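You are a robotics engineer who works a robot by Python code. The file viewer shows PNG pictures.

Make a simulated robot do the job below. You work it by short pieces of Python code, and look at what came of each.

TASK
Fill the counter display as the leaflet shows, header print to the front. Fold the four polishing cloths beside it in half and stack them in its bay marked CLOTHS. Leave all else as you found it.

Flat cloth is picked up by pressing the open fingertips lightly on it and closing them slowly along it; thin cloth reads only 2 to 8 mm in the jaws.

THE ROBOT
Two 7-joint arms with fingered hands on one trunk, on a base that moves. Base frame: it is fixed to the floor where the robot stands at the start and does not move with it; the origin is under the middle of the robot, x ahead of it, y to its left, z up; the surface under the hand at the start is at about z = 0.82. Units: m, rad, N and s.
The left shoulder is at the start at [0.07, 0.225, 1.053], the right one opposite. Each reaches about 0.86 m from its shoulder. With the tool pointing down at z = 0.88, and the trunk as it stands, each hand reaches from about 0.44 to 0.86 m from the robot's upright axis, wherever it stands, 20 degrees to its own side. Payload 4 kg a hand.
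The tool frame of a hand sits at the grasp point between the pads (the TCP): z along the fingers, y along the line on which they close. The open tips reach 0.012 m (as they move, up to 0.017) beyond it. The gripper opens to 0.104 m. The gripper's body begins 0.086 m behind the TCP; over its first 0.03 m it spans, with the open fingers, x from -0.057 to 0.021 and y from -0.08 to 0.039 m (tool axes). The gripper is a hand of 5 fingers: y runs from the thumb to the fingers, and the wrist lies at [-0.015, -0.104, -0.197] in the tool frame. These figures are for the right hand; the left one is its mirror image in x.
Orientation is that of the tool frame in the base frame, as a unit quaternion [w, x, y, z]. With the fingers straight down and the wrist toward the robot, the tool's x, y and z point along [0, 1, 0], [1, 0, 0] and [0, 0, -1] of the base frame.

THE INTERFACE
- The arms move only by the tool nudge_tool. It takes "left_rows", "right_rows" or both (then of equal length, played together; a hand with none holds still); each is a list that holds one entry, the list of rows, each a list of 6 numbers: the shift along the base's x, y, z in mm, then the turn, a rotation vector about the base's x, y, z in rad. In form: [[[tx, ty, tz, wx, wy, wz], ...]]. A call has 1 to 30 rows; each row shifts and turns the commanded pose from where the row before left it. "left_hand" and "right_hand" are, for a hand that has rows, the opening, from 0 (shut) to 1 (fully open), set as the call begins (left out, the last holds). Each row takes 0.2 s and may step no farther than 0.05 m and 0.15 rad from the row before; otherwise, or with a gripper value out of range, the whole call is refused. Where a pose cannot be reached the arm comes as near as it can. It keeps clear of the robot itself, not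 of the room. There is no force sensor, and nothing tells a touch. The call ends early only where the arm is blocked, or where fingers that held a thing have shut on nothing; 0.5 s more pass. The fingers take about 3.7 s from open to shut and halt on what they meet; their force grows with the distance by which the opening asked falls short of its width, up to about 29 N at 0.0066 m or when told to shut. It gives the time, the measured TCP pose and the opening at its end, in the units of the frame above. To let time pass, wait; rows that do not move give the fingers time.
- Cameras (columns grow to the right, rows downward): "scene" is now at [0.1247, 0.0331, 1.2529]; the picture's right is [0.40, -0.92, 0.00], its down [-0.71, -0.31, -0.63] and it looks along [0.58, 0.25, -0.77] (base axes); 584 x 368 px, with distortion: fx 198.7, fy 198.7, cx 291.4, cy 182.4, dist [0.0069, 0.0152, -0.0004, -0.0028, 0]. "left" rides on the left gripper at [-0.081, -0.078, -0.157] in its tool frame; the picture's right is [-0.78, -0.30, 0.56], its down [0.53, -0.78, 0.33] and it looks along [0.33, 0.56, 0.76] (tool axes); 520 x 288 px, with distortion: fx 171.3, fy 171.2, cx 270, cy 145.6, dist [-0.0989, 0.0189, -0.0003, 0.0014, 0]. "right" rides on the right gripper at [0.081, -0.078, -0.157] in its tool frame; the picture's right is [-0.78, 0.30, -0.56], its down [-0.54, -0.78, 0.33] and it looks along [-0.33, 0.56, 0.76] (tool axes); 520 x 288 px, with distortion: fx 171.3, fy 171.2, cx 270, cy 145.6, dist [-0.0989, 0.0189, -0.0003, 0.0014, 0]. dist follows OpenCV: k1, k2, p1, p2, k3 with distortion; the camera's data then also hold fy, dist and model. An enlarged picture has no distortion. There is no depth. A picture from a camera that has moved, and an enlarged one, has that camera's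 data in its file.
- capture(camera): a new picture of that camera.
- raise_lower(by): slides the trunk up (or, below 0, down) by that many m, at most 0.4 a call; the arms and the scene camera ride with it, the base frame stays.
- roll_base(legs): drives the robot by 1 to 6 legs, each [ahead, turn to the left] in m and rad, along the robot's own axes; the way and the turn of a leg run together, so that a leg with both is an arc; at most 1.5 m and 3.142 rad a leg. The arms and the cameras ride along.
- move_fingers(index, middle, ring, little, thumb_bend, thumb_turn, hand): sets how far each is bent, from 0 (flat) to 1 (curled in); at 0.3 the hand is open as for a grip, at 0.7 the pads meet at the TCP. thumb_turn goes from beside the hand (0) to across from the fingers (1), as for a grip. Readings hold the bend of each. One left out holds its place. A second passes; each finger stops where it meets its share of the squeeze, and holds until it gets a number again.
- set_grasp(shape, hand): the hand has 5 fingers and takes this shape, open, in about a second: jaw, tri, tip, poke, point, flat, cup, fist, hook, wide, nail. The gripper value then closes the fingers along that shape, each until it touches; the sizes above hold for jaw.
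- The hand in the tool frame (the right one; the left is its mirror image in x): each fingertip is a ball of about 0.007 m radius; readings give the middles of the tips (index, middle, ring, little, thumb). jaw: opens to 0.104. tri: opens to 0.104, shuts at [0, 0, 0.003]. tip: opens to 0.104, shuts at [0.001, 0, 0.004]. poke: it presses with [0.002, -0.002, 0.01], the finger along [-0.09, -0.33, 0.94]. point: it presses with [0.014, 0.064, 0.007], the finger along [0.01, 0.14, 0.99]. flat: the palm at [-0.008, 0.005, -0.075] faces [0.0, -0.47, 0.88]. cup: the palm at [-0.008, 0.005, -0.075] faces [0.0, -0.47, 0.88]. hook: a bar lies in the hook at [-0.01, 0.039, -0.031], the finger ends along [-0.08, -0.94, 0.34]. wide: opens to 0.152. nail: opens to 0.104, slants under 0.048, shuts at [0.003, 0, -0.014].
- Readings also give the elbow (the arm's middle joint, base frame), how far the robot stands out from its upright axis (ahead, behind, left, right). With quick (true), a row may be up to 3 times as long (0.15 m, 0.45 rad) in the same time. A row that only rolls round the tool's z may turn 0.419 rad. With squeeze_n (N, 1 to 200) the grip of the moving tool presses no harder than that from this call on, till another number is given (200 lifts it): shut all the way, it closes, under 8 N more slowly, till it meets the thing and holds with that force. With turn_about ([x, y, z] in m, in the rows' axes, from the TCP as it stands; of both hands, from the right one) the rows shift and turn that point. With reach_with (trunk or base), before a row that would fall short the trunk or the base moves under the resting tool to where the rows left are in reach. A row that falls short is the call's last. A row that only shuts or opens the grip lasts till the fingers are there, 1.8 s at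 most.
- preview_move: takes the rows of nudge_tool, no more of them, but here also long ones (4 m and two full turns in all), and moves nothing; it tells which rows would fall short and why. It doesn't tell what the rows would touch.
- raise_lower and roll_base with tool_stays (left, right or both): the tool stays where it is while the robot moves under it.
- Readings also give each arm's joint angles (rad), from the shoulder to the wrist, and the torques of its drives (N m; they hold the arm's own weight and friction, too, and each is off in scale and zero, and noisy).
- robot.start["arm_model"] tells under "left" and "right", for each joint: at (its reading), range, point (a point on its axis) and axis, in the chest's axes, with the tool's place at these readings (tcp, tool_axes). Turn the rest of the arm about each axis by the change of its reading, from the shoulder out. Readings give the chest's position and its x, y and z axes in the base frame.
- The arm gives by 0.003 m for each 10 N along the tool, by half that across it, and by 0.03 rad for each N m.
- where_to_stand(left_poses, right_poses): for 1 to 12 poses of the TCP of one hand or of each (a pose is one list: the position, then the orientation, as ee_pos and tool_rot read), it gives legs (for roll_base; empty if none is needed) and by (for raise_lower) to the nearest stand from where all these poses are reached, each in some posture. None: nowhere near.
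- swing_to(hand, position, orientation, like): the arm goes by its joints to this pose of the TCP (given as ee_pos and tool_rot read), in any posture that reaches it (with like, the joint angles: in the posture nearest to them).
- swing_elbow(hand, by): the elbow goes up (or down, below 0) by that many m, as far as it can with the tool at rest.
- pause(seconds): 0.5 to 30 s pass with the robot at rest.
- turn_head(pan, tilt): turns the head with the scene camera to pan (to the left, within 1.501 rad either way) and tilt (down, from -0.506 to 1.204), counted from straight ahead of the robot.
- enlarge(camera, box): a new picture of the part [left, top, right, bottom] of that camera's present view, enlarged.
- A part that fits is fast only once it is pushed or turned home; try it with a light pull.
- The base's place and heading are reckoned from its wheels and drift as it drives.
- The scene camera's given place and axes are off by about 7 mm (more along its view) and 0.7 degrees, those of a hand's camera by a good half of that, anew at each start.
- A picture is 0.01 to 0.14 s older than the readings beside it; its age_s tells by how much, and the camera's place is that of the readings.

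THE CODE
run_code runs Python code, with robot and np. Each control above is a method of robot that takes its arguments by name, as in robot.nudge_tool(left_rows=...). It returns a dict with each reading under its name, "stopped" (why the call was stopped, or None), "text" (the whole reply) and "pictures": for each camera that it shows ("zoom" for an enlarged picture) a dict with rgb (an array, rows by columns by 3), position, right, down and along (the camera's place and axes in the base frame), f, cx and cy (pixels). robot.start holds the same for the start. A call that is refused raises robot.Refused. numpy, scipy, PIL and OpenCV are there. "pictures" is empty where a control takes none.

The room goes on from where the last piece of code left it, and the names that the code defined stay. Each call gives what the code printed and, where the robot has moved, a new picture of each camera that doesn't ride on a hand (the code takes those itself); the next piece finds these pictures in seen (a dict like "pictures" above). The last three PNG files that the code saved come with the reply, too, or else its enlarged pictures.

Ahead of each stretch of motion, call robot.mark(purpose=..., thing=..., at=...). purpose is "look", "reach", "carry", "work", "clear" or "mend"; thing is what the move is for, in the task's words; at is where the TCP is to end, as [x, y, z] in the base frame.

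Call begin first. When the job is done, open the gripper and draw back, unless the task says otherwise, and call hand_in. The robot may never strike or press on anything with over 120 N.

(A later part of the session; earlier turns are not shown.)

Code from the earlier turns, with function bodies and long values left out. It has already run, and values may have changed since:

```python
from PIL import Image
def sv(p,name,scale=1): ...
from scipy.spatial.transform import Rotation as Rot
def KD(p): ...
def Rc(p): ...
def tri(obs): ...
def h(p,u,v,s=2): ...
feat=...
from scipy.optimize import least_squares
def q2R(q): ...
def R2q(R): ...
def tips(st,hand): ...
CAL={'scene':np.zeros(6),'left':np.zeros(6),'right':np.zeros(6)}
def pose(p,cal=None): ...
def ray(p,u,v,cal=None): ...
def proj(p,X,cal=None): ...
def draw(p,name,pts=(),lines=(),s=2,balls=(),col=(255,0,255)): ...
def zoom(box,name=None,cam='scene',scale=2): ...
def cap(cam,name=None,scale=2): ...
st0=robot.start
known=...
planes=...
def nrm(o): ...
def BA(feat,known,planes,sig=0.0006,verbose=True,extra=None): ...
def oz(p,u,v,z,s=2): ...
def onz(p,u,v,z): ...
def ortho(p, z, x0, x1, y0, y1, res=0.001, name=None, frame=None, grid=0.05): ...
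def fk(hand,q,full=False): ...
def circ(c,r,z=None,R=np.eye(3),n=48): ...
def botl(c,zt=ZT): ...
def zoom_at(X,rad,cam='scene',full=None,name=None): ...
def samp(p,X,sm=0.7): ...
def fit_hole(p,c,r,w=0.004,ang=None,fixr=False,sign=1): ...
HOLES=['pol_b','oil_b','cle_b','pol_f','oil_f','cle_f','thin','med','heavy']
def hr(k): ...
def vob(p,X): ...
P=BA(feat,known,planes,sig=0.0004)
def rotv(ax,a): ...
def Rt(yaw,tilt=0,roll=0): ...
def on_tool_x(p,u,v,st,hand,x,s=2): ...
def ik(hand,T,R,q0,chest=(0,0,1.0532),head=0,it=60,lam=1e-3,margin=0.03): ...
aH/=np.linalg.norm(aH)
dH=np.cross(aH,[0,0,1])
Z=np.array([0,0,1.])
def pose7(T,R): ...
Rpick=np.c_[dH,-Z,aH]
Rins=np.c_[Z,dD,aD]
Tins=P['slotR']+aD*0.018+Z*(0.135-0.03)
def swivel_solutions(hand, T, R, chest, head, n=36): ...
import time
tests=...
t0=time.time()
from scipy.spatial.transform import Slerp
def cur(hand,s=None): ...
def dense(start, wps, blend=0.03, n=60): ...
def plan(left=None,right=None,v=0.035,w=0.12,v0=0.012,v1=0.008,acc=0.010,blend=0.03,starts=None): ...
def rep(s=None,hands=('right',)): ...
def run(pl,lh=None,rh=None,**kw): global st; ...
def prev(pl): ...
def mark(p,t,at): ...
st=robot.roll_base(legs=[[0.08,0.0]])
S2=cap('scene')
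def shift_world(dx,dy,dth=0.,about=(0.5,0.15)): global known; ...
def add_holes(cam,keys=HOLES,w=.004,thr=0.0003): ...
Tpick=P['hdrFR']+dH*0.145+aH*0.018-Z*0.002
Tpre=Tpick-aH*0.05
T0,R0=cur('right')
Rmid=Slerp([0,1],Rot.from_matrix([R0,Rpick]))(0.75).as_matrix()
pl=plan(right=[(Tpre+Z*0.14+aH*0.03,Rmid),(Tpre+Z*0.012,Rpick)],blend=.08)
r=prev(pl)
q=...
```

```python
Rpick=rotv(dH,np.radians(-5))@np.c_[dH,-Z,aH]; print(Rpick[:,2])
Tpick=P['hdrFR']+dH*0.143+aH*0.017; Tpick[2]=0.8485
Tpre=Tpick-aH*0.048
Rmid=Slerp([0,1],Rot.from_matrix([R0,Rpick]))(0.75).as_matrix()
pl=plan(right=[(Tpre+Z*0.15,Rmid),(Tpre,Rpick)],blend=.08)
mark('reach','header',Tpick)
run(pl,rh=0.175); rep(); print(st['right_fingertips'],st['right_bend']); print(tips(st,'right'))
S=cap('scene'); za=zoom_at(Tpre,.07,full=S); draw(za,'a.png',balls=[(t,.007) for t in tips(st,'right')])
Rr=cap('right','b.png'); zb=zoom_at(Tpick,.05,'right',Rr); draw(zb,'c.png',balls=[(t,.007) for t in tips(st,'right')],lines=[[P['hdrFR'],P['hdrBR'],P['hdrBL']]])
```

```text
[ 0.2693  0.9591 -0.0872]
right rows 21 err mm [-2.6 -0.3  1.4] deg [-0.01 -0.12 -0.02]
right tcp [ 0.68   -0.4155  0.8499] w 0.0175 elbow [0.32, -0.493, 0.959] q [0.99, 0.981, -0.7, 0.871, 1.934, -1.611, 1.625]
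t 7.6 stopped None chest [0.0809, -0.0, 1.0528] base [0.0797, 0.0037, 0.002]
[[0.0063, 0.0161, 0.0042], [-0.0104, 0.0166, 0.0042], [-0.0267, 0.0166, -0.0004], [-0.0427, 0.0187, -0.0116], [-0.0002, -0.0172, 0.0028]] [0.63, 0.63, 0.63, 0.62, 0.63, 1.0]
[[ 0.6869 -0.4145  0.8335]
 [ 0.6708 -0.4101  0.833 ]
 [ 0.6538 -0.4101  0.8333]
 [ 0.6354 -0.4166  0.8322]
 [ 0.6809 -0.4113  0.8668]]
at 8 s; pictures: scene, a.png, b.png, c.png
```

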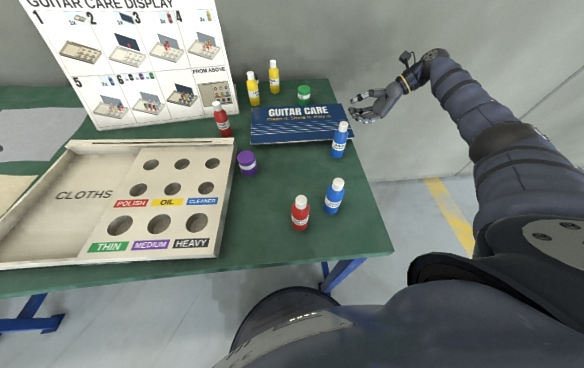

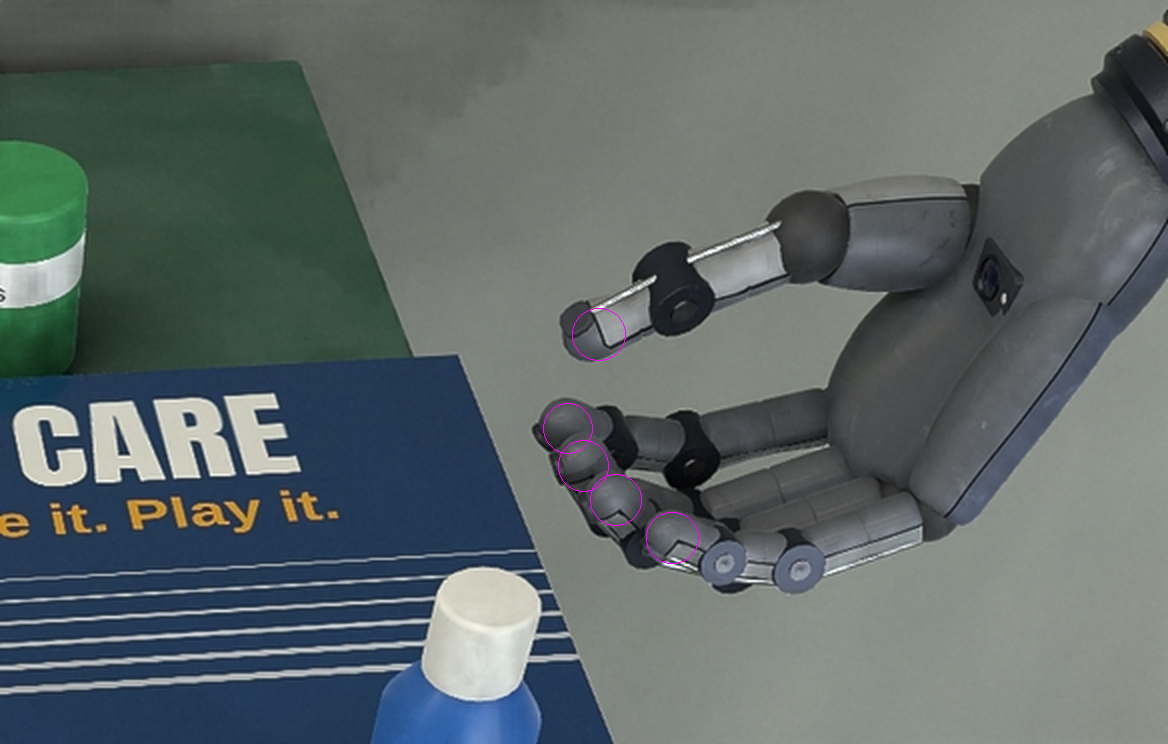

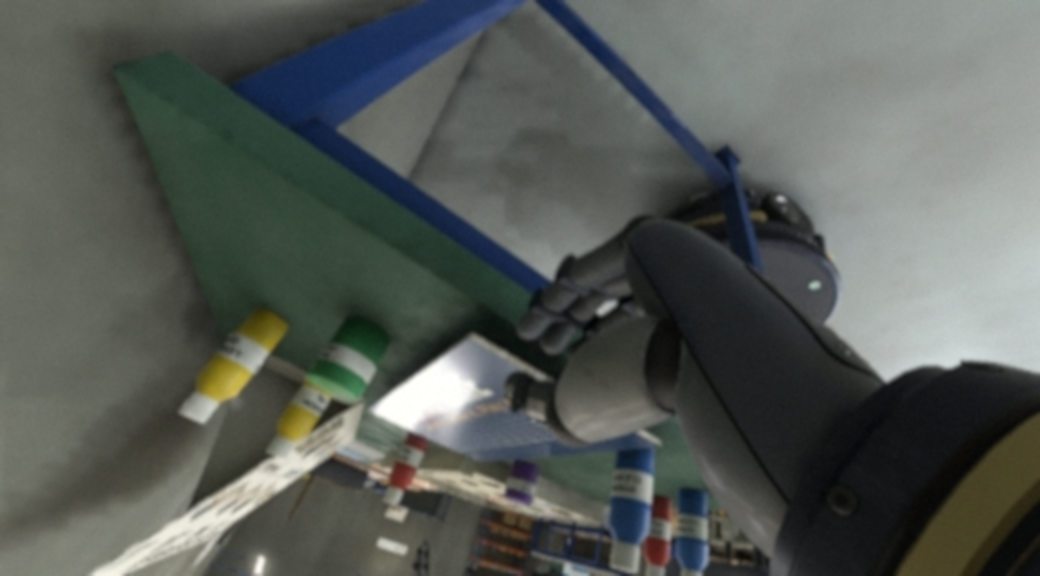

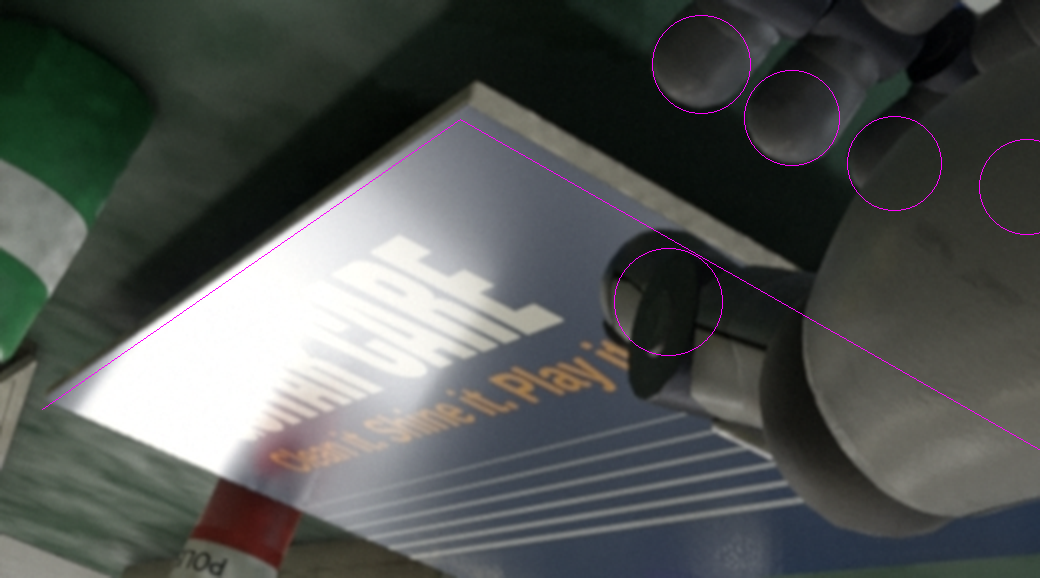

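```python
tr=tips(st,'right')
known+=[(h(zb,702,60),tr[0],.0005),(h(zb,792,117),tr[1],.0005),(h(za,567,426),tr[0],.0008),(h(za,672,539),tr[3],.0008),(h(za,615,499),tr[2],.0008)]
feat['hdrBR']+=[h(zb,476,103),h(za,458,355)]; feat['hdrBL'].append(h(zb,51,401))
feat['tabBR']=[h(za,301,61),h(Rr,115,70)]
P=BA(feat,known,planes,sig=0.0004,verbose=False); print(CAL)
for k in('hdrBR','hdrBL','hdrFR','tabBR','oil_b','slotR','slotL'): print(k,P[k],tri(feat[k])[1])
for n,(u,v,x) in dict(lDIP=(722,563,-.051),lPIP=(799,568,-.052),iPIP=(690,465,0.0),iDIP=(618,446,0.0),rDIP=(640,552,-.035),mDIP=(597,520,-.018)).items(): print(n,on_tool_x(za,u,v,st,'right',x))
print('table edge',oz(za,414,357,P['tabBR'][2]), (oz(za,414,357,P['tabBR'][2])-P['hdrBR'])@aH)
zc=zoom_at(tr[1],.025,full=S,name='a.png'); zd=zoom([235,115,330,190],'b.png',cam='right')
im=zd['rgb'].astype(float)/255; Image.fromarray((im**.5*255).astype(np.uint8)).resize((1040,578),Image.LANCZOS).save('b.png')
```

```text
{'scene': array([-0.009 ,  0.0055,  0.013 , -0.0011,  0.0073,  0.0126]), 'left': array([ 0.0029, -0.0013,  0.0037, -0.0023, -0.0017, -0.0011]), 'right': array([ 0.0014,  0.0016,  0.0114, -0.0005,  0.002 ,  0.0059])}
hdrBR [ 0.7143 -0.3933  0.8435] [0.0003, 0.0006, 0.001, 0.0004]
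hdrBL [ 0.7949 -0.1052  0.8438] [0.0007, 0.0005, 0.0006, 0.0007]
hdrFR [ 0.5525 -0.3467  0.8438] [0.0002, 0.0001, 0.0002]
tabBR [ 0.918  -0.4516  0.8193] [0.0004, 0.0004]
oil_b [0.6134 0.1181 0.8544] [0.0, 0.0001, 0.0004, 0.0004, 0.0001, 0.0001, 0.0001, 0.0002]
slotR [0.6599 0.0371 0.8621] [0.0001, 0.0004, 0.0006, 0.0005]
slotL [0.758  0.3218 0.8624] [0.0003, 0.0006, 0.0002, 0.0005]
lDIP [-0.051   0.0238 -0.0237]
lPIP [-0.052   0.0281 -0.0452]
iPIP [ 0.      0.0304 -0.0314]
iDIP [ 0.      0.0207 -0.0092]
rDIP [-0.035   0.0298 -0.0071]
mDIP [-0.018   0.0308 -0.    ]
table edge [ 0.7497 -0.4032  0.8193] -4.3506858448098414e-05
at 8 s; pictures: a.png, b.png
```

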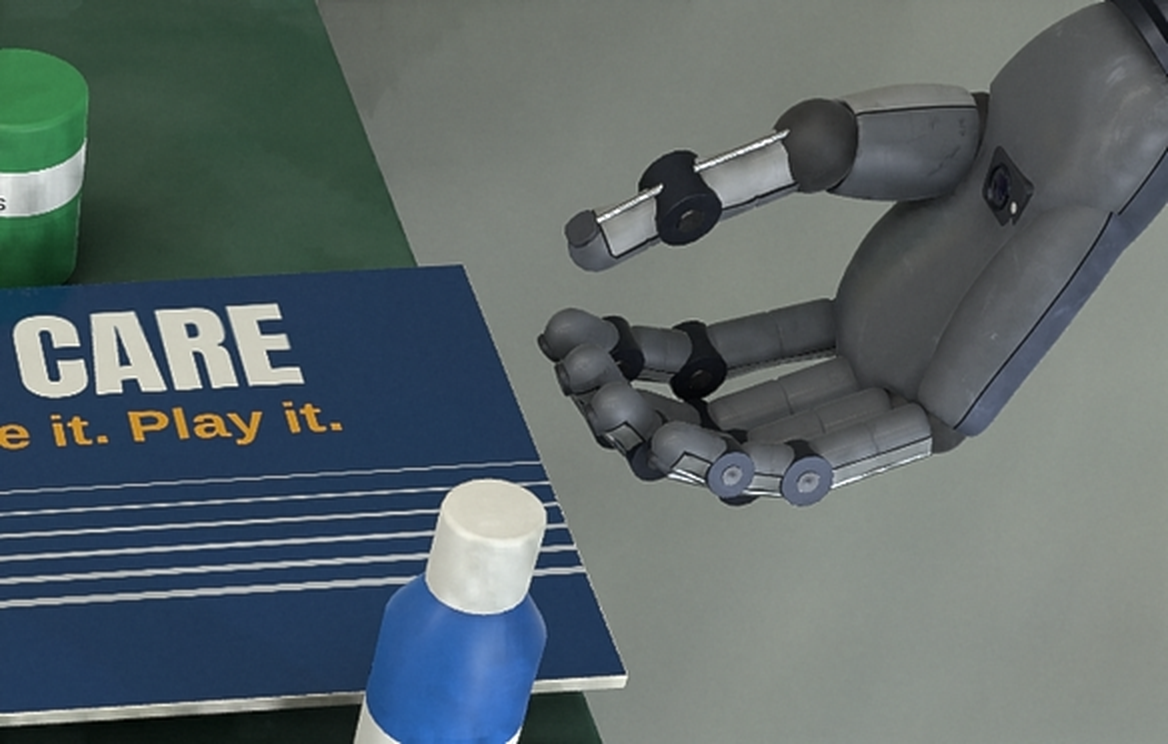

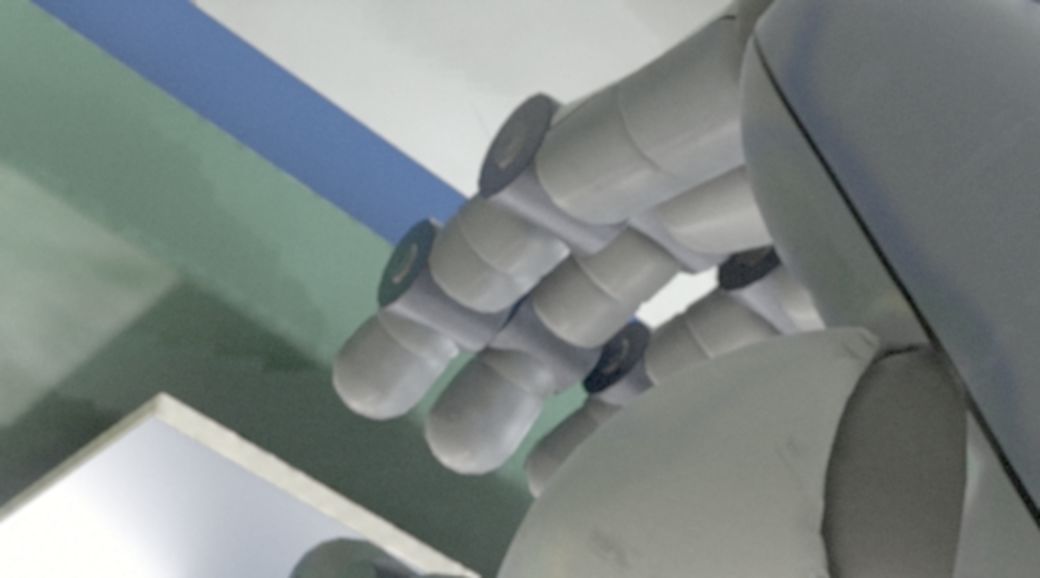

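```python
Rp30=rotv(dH,np.radians(-30))@np.c_[dH,-Z,aH]
mid=np.array(st['right_fingertips'][1])
def Tfor(depth,z,R,tip=mid,dd=0.131):
    X=P['hdrFR']+dH*dd+aH*depth; X[2]=z; return X-R@tip
pl=plan(right=[(Tfor(-0.011,0.8318,Rp30),Rp30)],w=.09)
prev(pl)
run(pl); st=robot.move_fingers(ring=0.60,little=0.55,hand='right'); rep(); print(st['right_fingertips'],st['right_bend'])
def hrel(X): X=np.atleast_2d(X); return np.c_[(X-P['hdrFR'])@dH,(X-P['hdrFR'])@aH,X[:,2]]
print(hrel(tips(st,'right')))
S=cap('scene'); za=zoom_at(tips(st,'right')[1],.035,full=S); draw(za,'a.png',balls=[(t,.007) for t in tips(st,'right')],lines=[[P['hdrFR'],P['hdrBR'],P['hdrBL']]])
zd=zoom([225,115,330,200],cam='right'); zd['rgb']=((zd['rgb']/255.)**.6*255).astype(np.uint8); draw(zd,'b.png',balls=[(t,.007) for t in tips(st,'right')],lines=[[P['hdrFR'],P['hdrBR'],P['hdrBL']]])
```

```text
every row is in reach
right fingertips at the last pose, as now bent (base frame): [[0.692, -0.397, 0.832], [0.676, -0.393, 0.832], [0.659, -0.392, 0.834], [0.641, -0.399, 0.838], [0.69, -0.38, 0.861]]
right rows 7 err mm [ 0.5 -0.2 -0.6] deg [-0.21 -0.1  -0.18]
right tcp [ 0.6875 -0.3914  0.8478] w 0.0182 elbow [0.335, -0.49, 0.983] q [1.141, 0.976, -0.862, 1.127, 1.585, -1.639, 1.925]
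t 10.2 stopped None chest [0.081, -0.0001, 1.0528] base [0.0797, 0.0037, 0.002]
[[0.0063, 0.0161, 0.0042], [-0.0104, 0.0166, 0.0042], [-0.0266, 0.0211, -0.0001], [-0.0433, 0.0293, -0.0122], [-0.0002, -0.0172, 0.0028]] [0.63, 0.63, 0.6, 0.55, 0.63, 1.0]
[[ 0.1484 -0.011   0.8318]
 [ 0.1317 -0.0112  0.8313]
 [ 0.1155 -0.0172  0.8296]
 [ 0.0988 -0.0318  0.8285]
 [ 0.1418  0.0045  0.8613]]
at 10 s; pictures: scene, a.png, b.png
```

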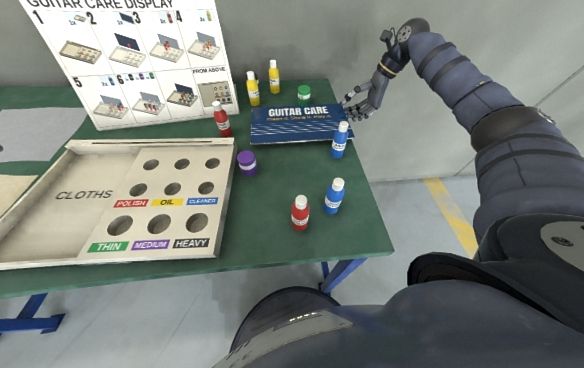

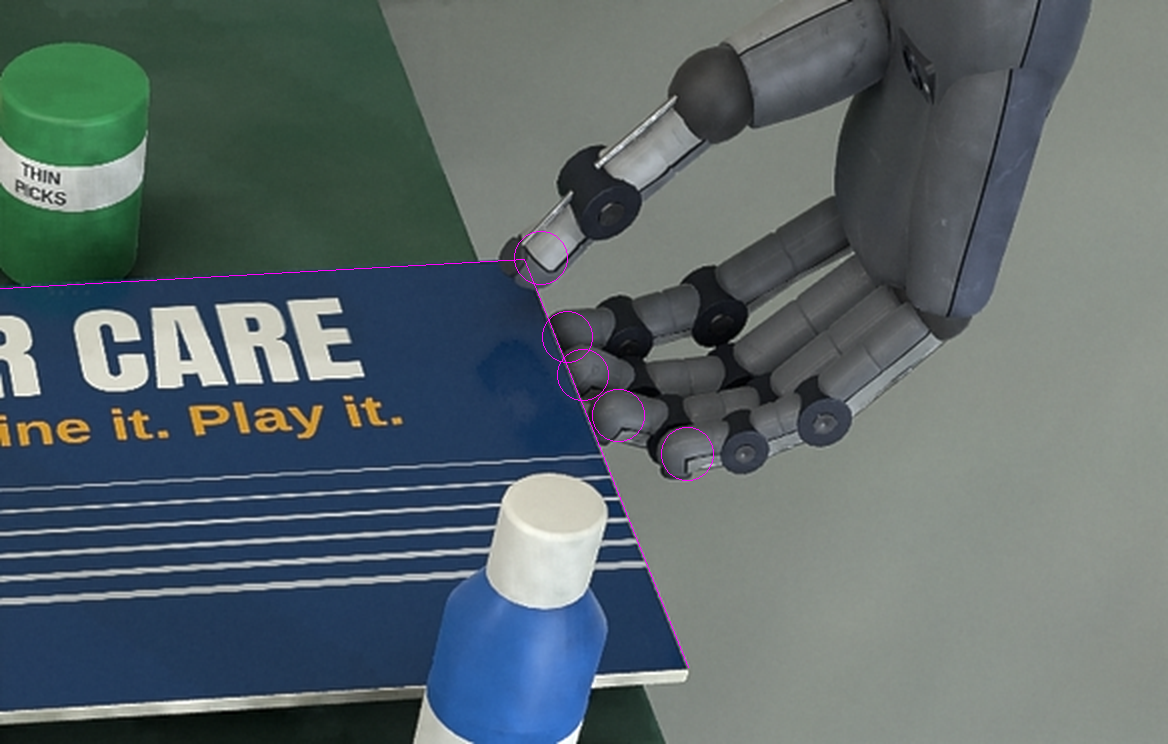

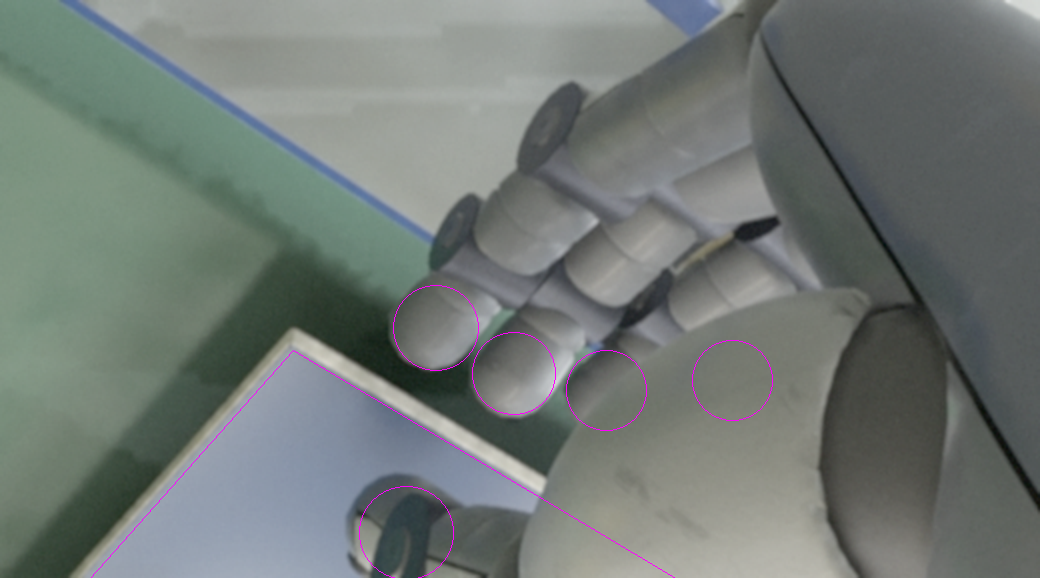

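```python
pl=plan(right=[(Tfor(0.012,0.8312,Rp30),Rp30)],v=.006,v0=.005,v1=.003)
run(pl); rep(); print(st['right_fingertips'],st['right_bend']); print(hrel(tips(st,'right')))
S=cap('scene'); za=zoom_at(tips(st,'right')[1],.035,full=S); draw(za,'a.png',balls=[(t,.007) for t in tips(st,'right')],lines=[[P['hdrFR'],P['hdrBR'],P['hdrBL']]])
zd=zoom([225,115,330,200],cam='right'); zd['rgb']=((zd['rgb']/255.)**.6*255).astype(np.uint8); draw(zd,'b.png',balls=[(t,.007) for t in tips(st,'right')],lines=[[P['hdrFR'],P['hdrBR'],P['hdrBL']]])
```

```text
right rows 4 err mm [-1.3 -4.6  0.7] deg [-0.24  0.38 -0.31]
right tcp [ 0.6918 -0.3735  0.8484] w 0.0182 elbow [0.341, -0.485, 0.981] q [1.147, 0.949, -0.866, 1.152, 1.569, -1.641, 1.977]
t 11.3 stopped None chest [0.0806, -0.0011, 1.0528] base [0.0796, 0.0037, 0.001]
[[0.0063, 0.0161, 0.0042], [-0.0112, 0.017, 0.0041], [-0.0266, 0.0211, -0.0001], [-0.0433, 0.0293, -0.0122], [-0.0002, -0.0172, 0.0028]] [0.63, 0.63, 0.6, 0.55, 0.63, 1.0]
[[ 0.1475  0.0073  0.8324]
 [ 0.13    0.0069  0.8317]
 [ 0.1146  0.0013  0.8304]
 [ 0.0978 -0.0132  0.8295]
 [ 0.1413  0.023   0.8618]]
at 11 s; pictures: scene, a.png, b.png
```

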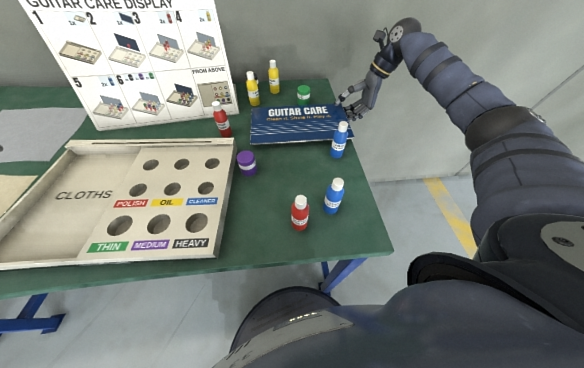

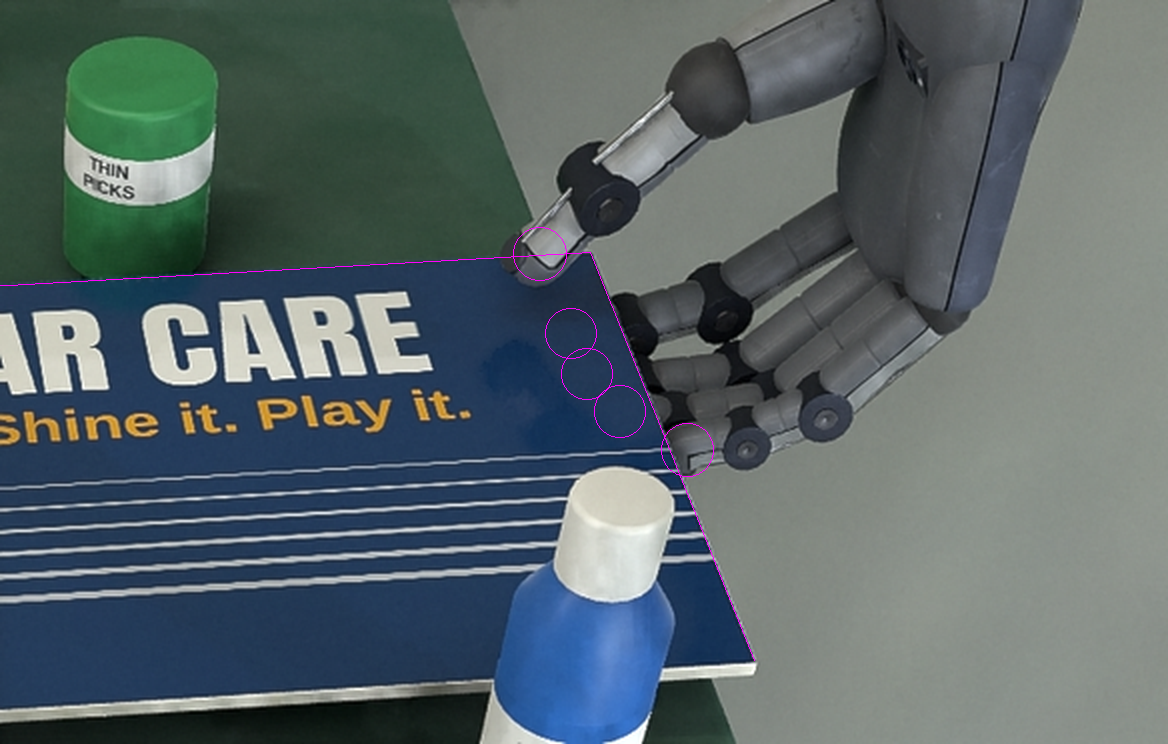

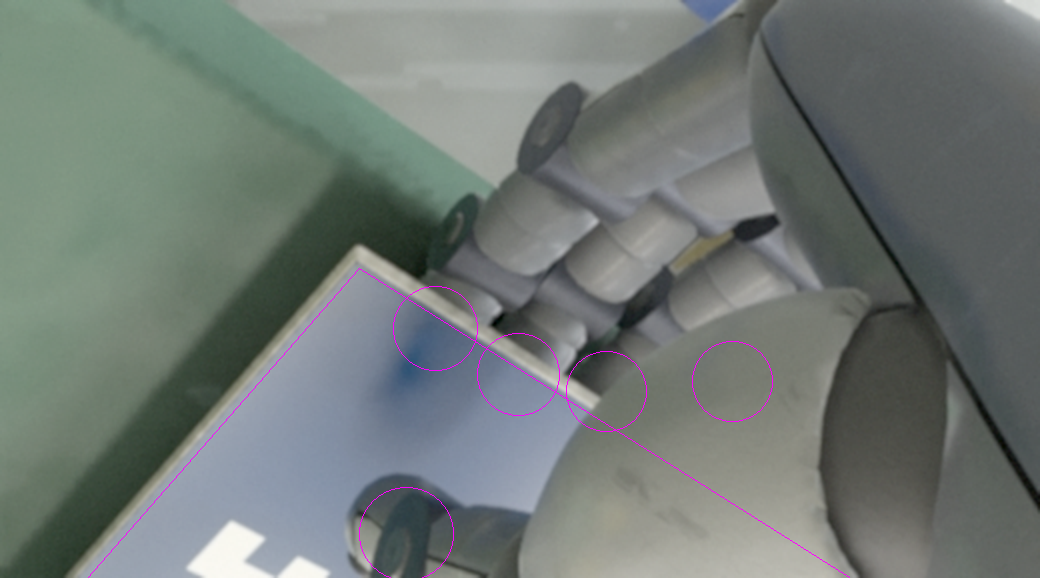

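```python
def rows(hand,rws,grip=None,**kw):
    global st
    a={hand+'_rows':[[list(map(float,r)) for r in rws]]}
    if grip is not None: a[hand+'_hand']=float(grip)
    st=robot.nudge_tool(**a,**kw)
    if st['stopped']: print('STOPPED',st['stopped'])
    return st
mark('work','header',cur('right')[0]-aH*.04)
rows('right',[np.r_[-aH*4.5,0,0,0]]+[np.zeros(6)]*5,grip=0); rep(); print(st['right_fingertips'],st['right_bend']); print(hrel(tips(st,'right')))
S=cap('scene'); za=zoom_at(tips(st,'right')[1],.05,full=S); draw(za,'a.png',balls=[(t,.007) for t in tips(st,'right')],lines=[[P['hdrFR'],P['hdrBR'],P['hdrBL']]])
zd=zoom([225,115,330,200],cam='right'); zd['rgb']=((zd['rgb']/255.)**.6*255).astype(np.uint8); draw(zd,'b.png',balls=[(t,.007) for t in tips(st,'right')],lines=[[P['hdrFR'],P['hdrBR'],P['hdrBL']]])
```

```text
right tcp [ 0.6923 -0.3727  0.8489] w 0.0 elbow [0.341, -0.486, 0.98] q [1.141, 0.951, -0.859, 1.147, 1.581, -1.637, 1.969]
t 12.9 stopped None chest [0.081, 0.0, 1.0528] base [0.0797, 0.0037, 0.002]
[[0.0052, 0.0062, 0.0044], [-0.0097, 0.0043, 0.0033], [-0.0273, 0.0045, -0.0009], [-0.0431, 0.0049, -0.0112], [0.0018, -0.0074, 0.0028]] [0.69, 0.71, 0.71, 0.71, 0.69, 1.0]
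[[0.1468 0.0135 0.8413]
 [0.1319 0.0136 0.8436]
 [0.1143 0.0099 0.8456]
 [0.0985 0.0008 0.8504]
 [0.1435 0.0189 0.8539]]
at 13 s; pictures: scene, a.png, b.png
```

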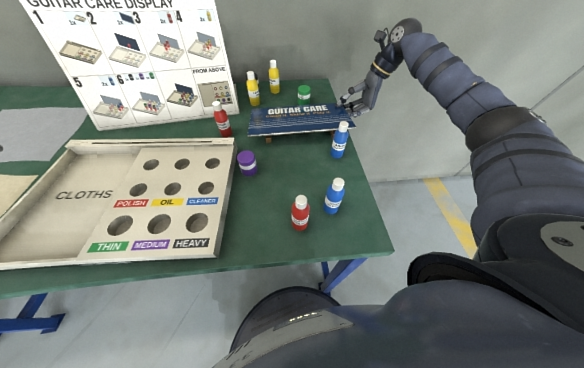

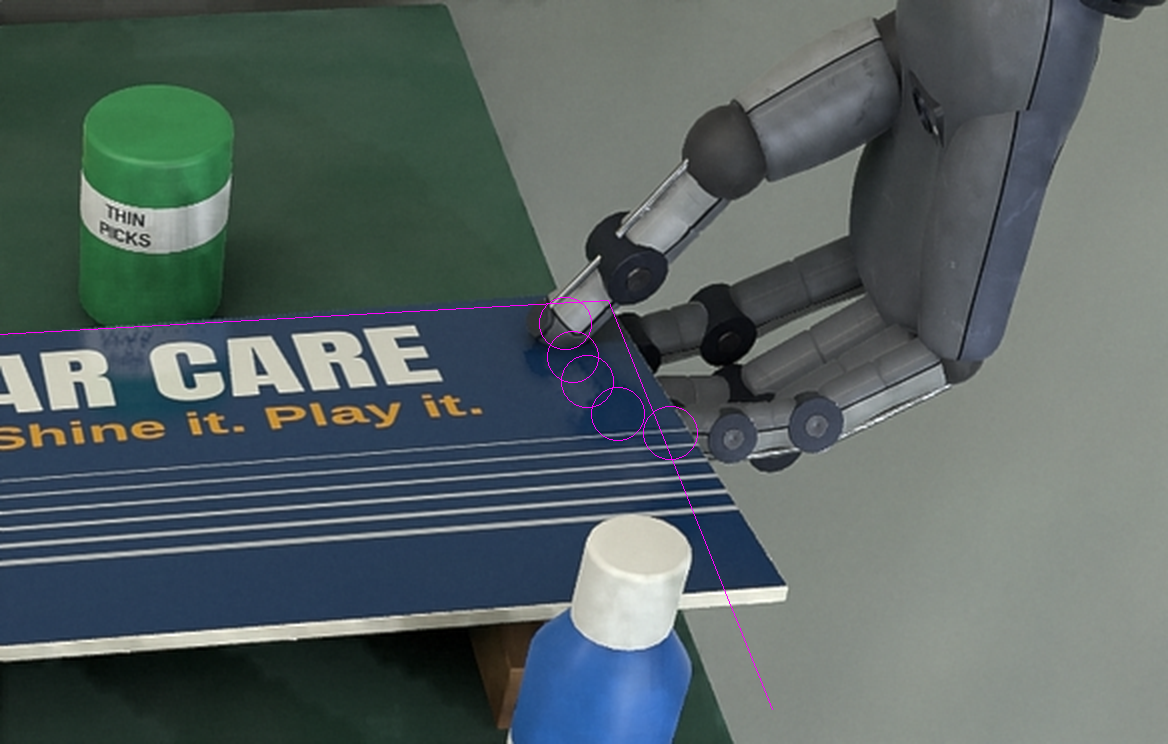

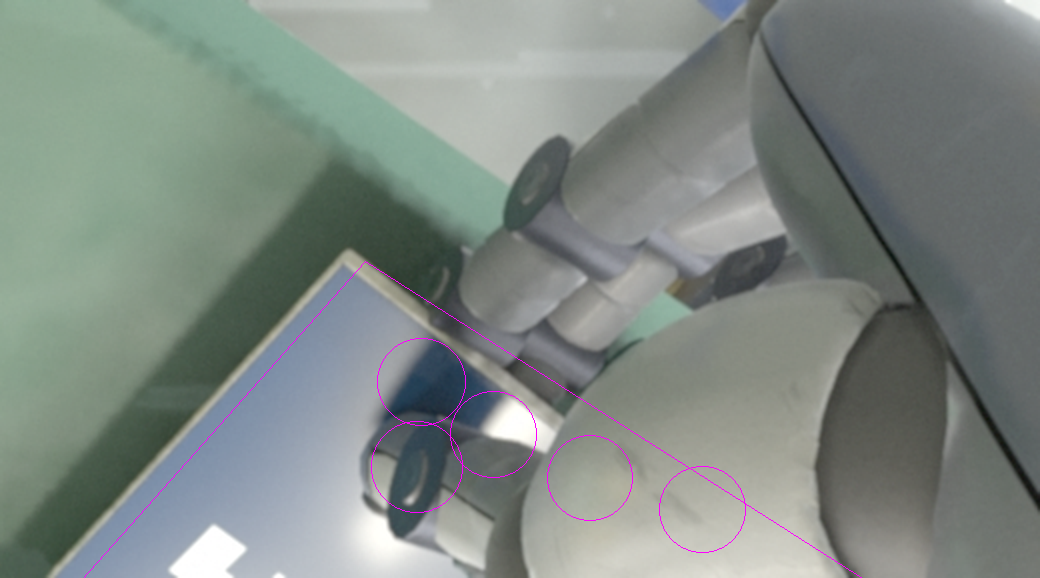

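```python
zh=zoom([240,90,365,160],'a.png'); cap('right','b.png')
```

```text
at 13 s; pictures: a.png, b.png
```

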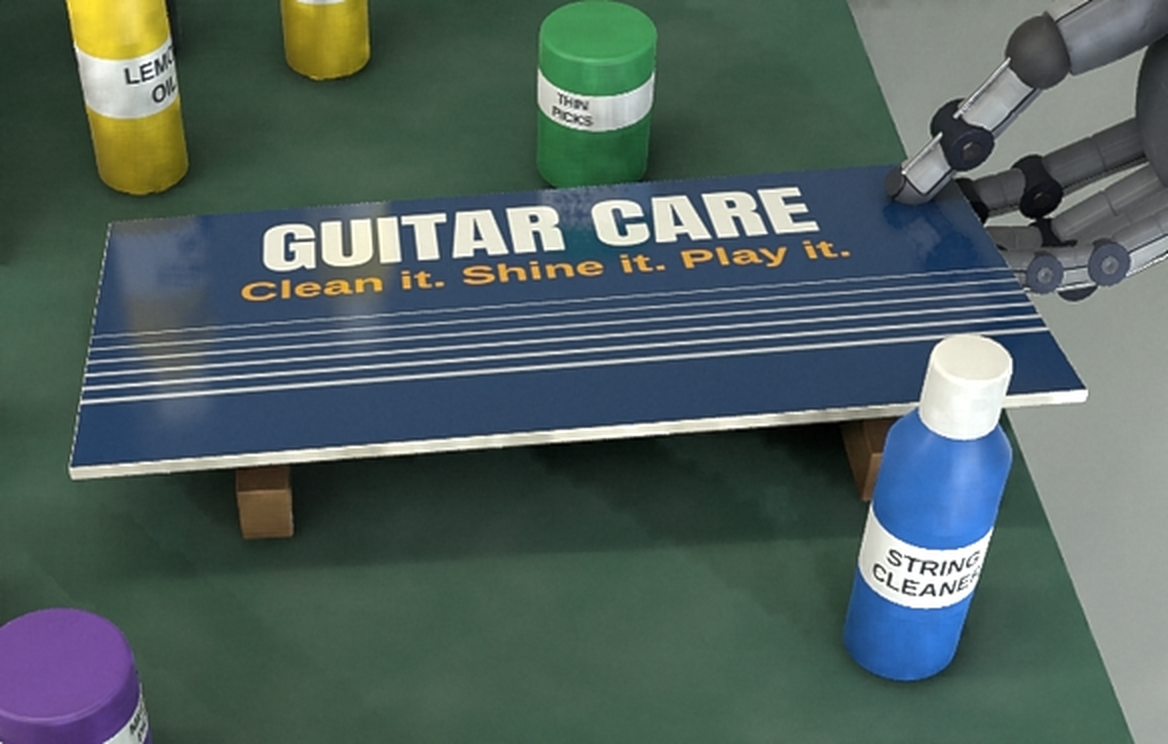

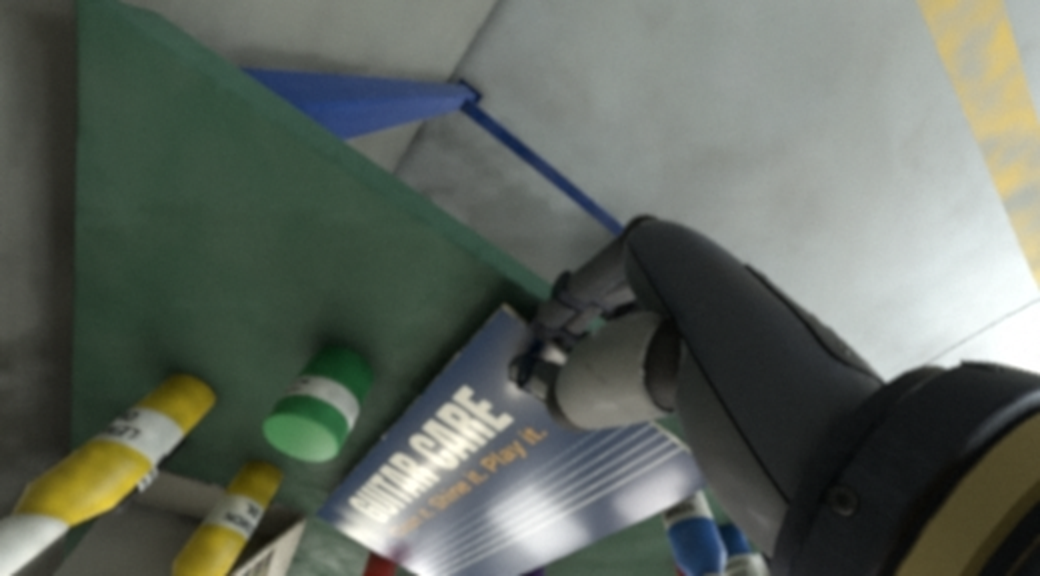

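```python
HW,HH,HT=0.2993,0.168,0.004
# header frame: origin front-face bottom-right corner, x = left (along the width), y = up the print, z = x cross y (into the card, away from print)
HC={'BR':np.array([0,0,0.]),'BL':np.array([HW,0,0.]),'TL':np.array([HW,HH,0.]),'TR':np.array([0,HH,0.])}
def hdr_fit(obs,init):
    def f(x):
        R=Rot.from_rotvec(x[3:]).as_matrix()@init[1]; t=init[0]+x[:3]; r=[]
        for k,o in obs:
            X=t+R@(HC[k] if isinstance(k,str) else k); oo,d=ray(*o); r+=list(np.cross(X-oo,d))
        return np.array(r)*1000
    s=least_squares(f,np.zeros(6),x_scale=.01); print('res mm',np.round(np.linalg.norm(s.fun.reshape(-1,3),axis=1),2))
    return init[0]+s.x[:3],Rot.from_rotvec(s.x[3:]).as_matrix()@init[1]
H0=(P['hdrFR'].copy(),np.c_[aH,dH,np.cross(aH,dH)])
zr_=zoom([150,140,360,288],'a.png',cam='right')
Hp=hdr_fit([('BL',h(zh,69,467)),('TL',h(zh,108,223)),('BR',h(zh,1087,389)),('TR',h(zd,347,265))],H0)
for k in HC: print(k,hrel(Hp[0]+Hp[1]@HC[k]))
T,R=cur('right'); print('tips in header frame',(tips(st,'right')-Hp[0])@Hp[1])
print('battens',hrel([oz(zh,243,538,.82),oz(zh,293,536,.82),oz(zh,863,500,.82)]))
print(st['right_joint torques'])
```

```text
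res mm [0.29 0.26 0.21 0.38]
BR [[0.0054 0.0035 0.8761]]
BL [[0.0082 0.3028 0.8691]]
TL [[0.1731 0.3005 0.837 ]]
TR [[0.1703 0.0013 0.844 ]]
tips in header frame [[ 0.0121  0.1453  0.0069]
 [ 0.0119  0.1302  0.0075]
 [ 0.0081  0.1126  0.009 ]
 [-0.0013  0.0963  0.0074]
 [ 0.0171  0.1395 -0.005 ]]
battens [[0.0263 0.2573 0.82  ]
 [0.0257 0.2414 0.82  ]
 [0.0251 0.0568 0.82  ]]
[11.95, 5.27, 5.96, 4.12, -0.05, 0.16, -0.28]
at 13 s; pictures: a.png
```

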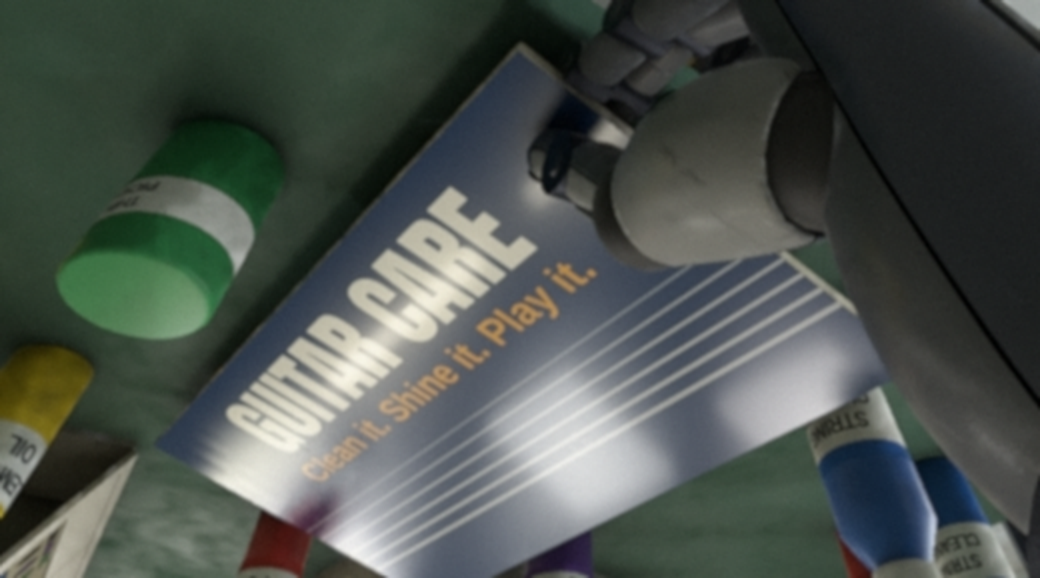

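```python
T,R=cur('right')
Rl=rotv(dH,np.radians(2))@np.c_[dH,-Z,aH]
pl=plan(right=[(T+Z*.03,Rl)],w=.07,v=.02)
prev(pl)
mark('carry','header',Tins)
run(pl); rep(); print(st['right_fingertips'],st['right_bend'],st['right_joint torques'])
zh=zoom([235,75,375,160],'a.png'); zr_=zoom([120,110,380,288],'b.png',cam='right')
```

```text
every row is in reach
right fingertips at the last pose, as now bent (base frame): [[0.698, -0.37, 0.871], [0.683, -0.367, 0.873], [0.666, -0.367, 0.874], [0.647, -0.372, 0.873], [0.694, -0.372, 0.886]]
right rows 9 err mm [-0.4 -0.7 -1. ] deg [-0.31 -0.17  0.07]
right tcp [ 0.6919 -0.3734  0.8779] w 0.0 elbow [0.322, -0.488, 0.951] q [0.953, 0.955, -0.642, 0.965, 2.009, -1.564, 1.71]
t 15.2 stopped None chest [0.081, -0.0001, 1.0539] base [0.0797, 0.0037, 0.002]
[[0.0069, 0.0047, 0.0042], [-0.0104, 0.005, 0.002], [-0.0269, 0.0052, 0.0002], [-0.0429, 0.004, -0.012], [-0.0003, -0.0093, 0.0035]] [0.71, 0.71, 0.71, 0.71, 0.69, 1.0] [11.83, 6.53, 6.24, 4.28, 0.92, 0.37, -0.27]
at 15 s; pictures: scene, a.png, b.png
```

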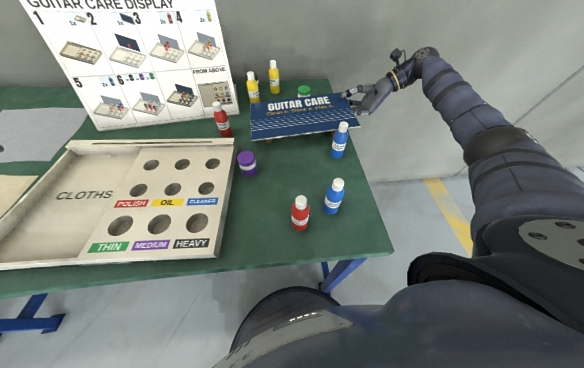

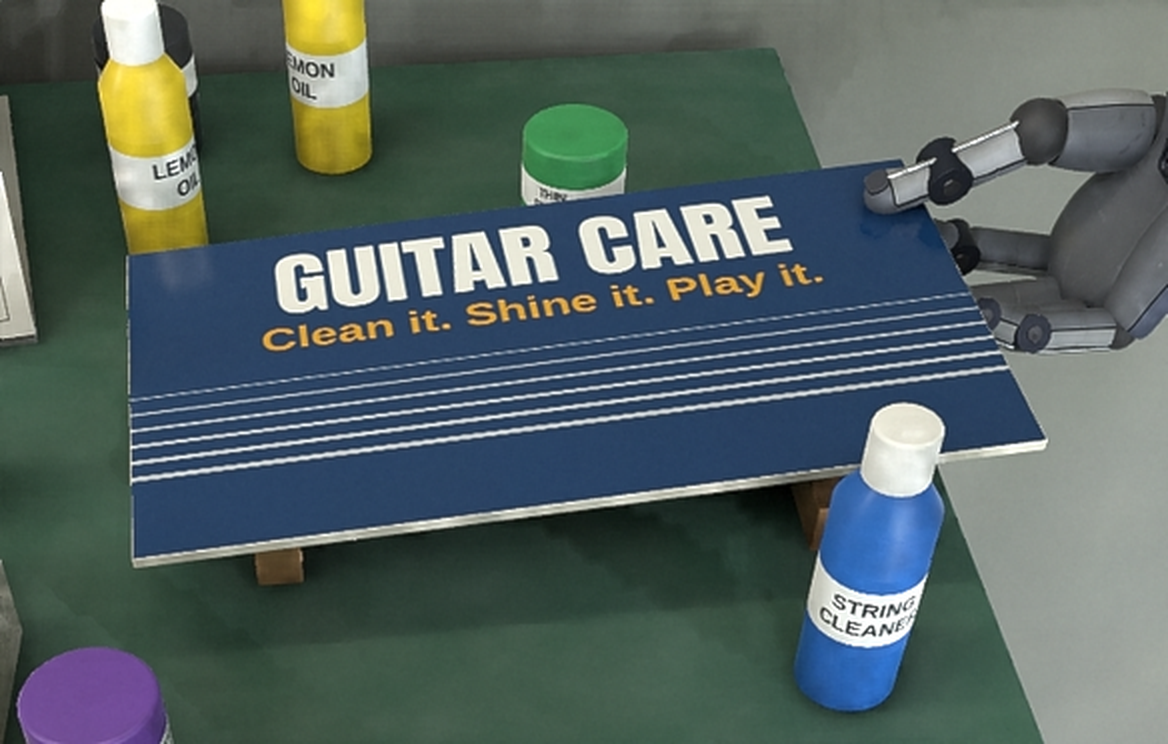

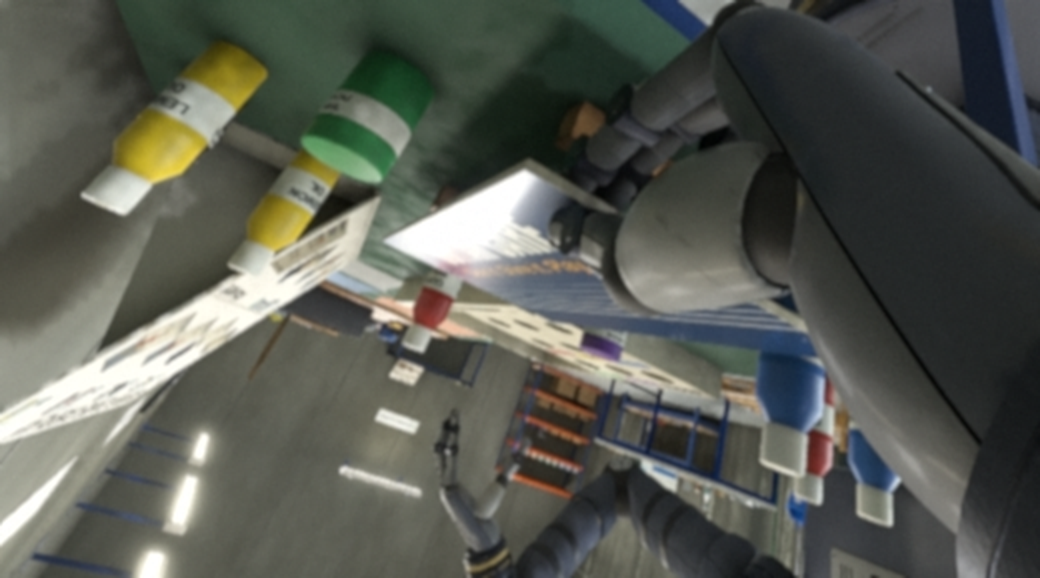

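```python
Hp=hdr_fit([('BL',h(zh,132,558)),('TL',h(zh,128,256)),('BR',h(zh,1047,439)),('TR',h(zh,901,160)),('TR',h(zr_,526,168)),('TL',h(zr_,387,243))],Hp)
def hinfo():
    for k in HC: print(k,hrel(Hp[0]+Hp[1]@HC[k]),Hp[0]+Hp[1]@HC[k])
    T,R=cur('right'); print('tips in header frame',(tips(st,'right')-Hp[0])@Hp[1]); 
    Rrel=R.T@Hp[1]; print('rel rot deg (tool axes)',np.degrees(Rot.from_matrix(Rrel@np.array([[0,0,1],[1,0,0],[0,1,0.]])).as_rotvec()))
hinfo()
```

```text
res mm [0.89 1.22 0.75 0.74 0.55 1.71]
BR [[ 0.0024 -0.0063  0.8835]] [ 0.5531 -0.3535  0.8835]
BL [[-0.0115  0.2923  0.8696]] [ 0.6205 -0.0622  0.8696]
TL [[0.1563 0.3    0.8679]] [ 0.7841 -0.1001  0.8679]
TR [[0.1702 0.0014 0.8818]] [ 0.7168 -0.3914  0.8818]
tips in header frame [[ 0.0163  0.1469  0.0079]
 [ 0.015   0.1295  0.0086]
 [ 0.0139  0.113   0.0092]
 [ 0.0024  0.0964  0.0091]
 [ 0.0149  0.1395 -0.0059]]
rel rot deg (tool axes) [-4.4191 -2.5704  0.8125]
at 15 s; pictures: none, as the robot has not moved
```

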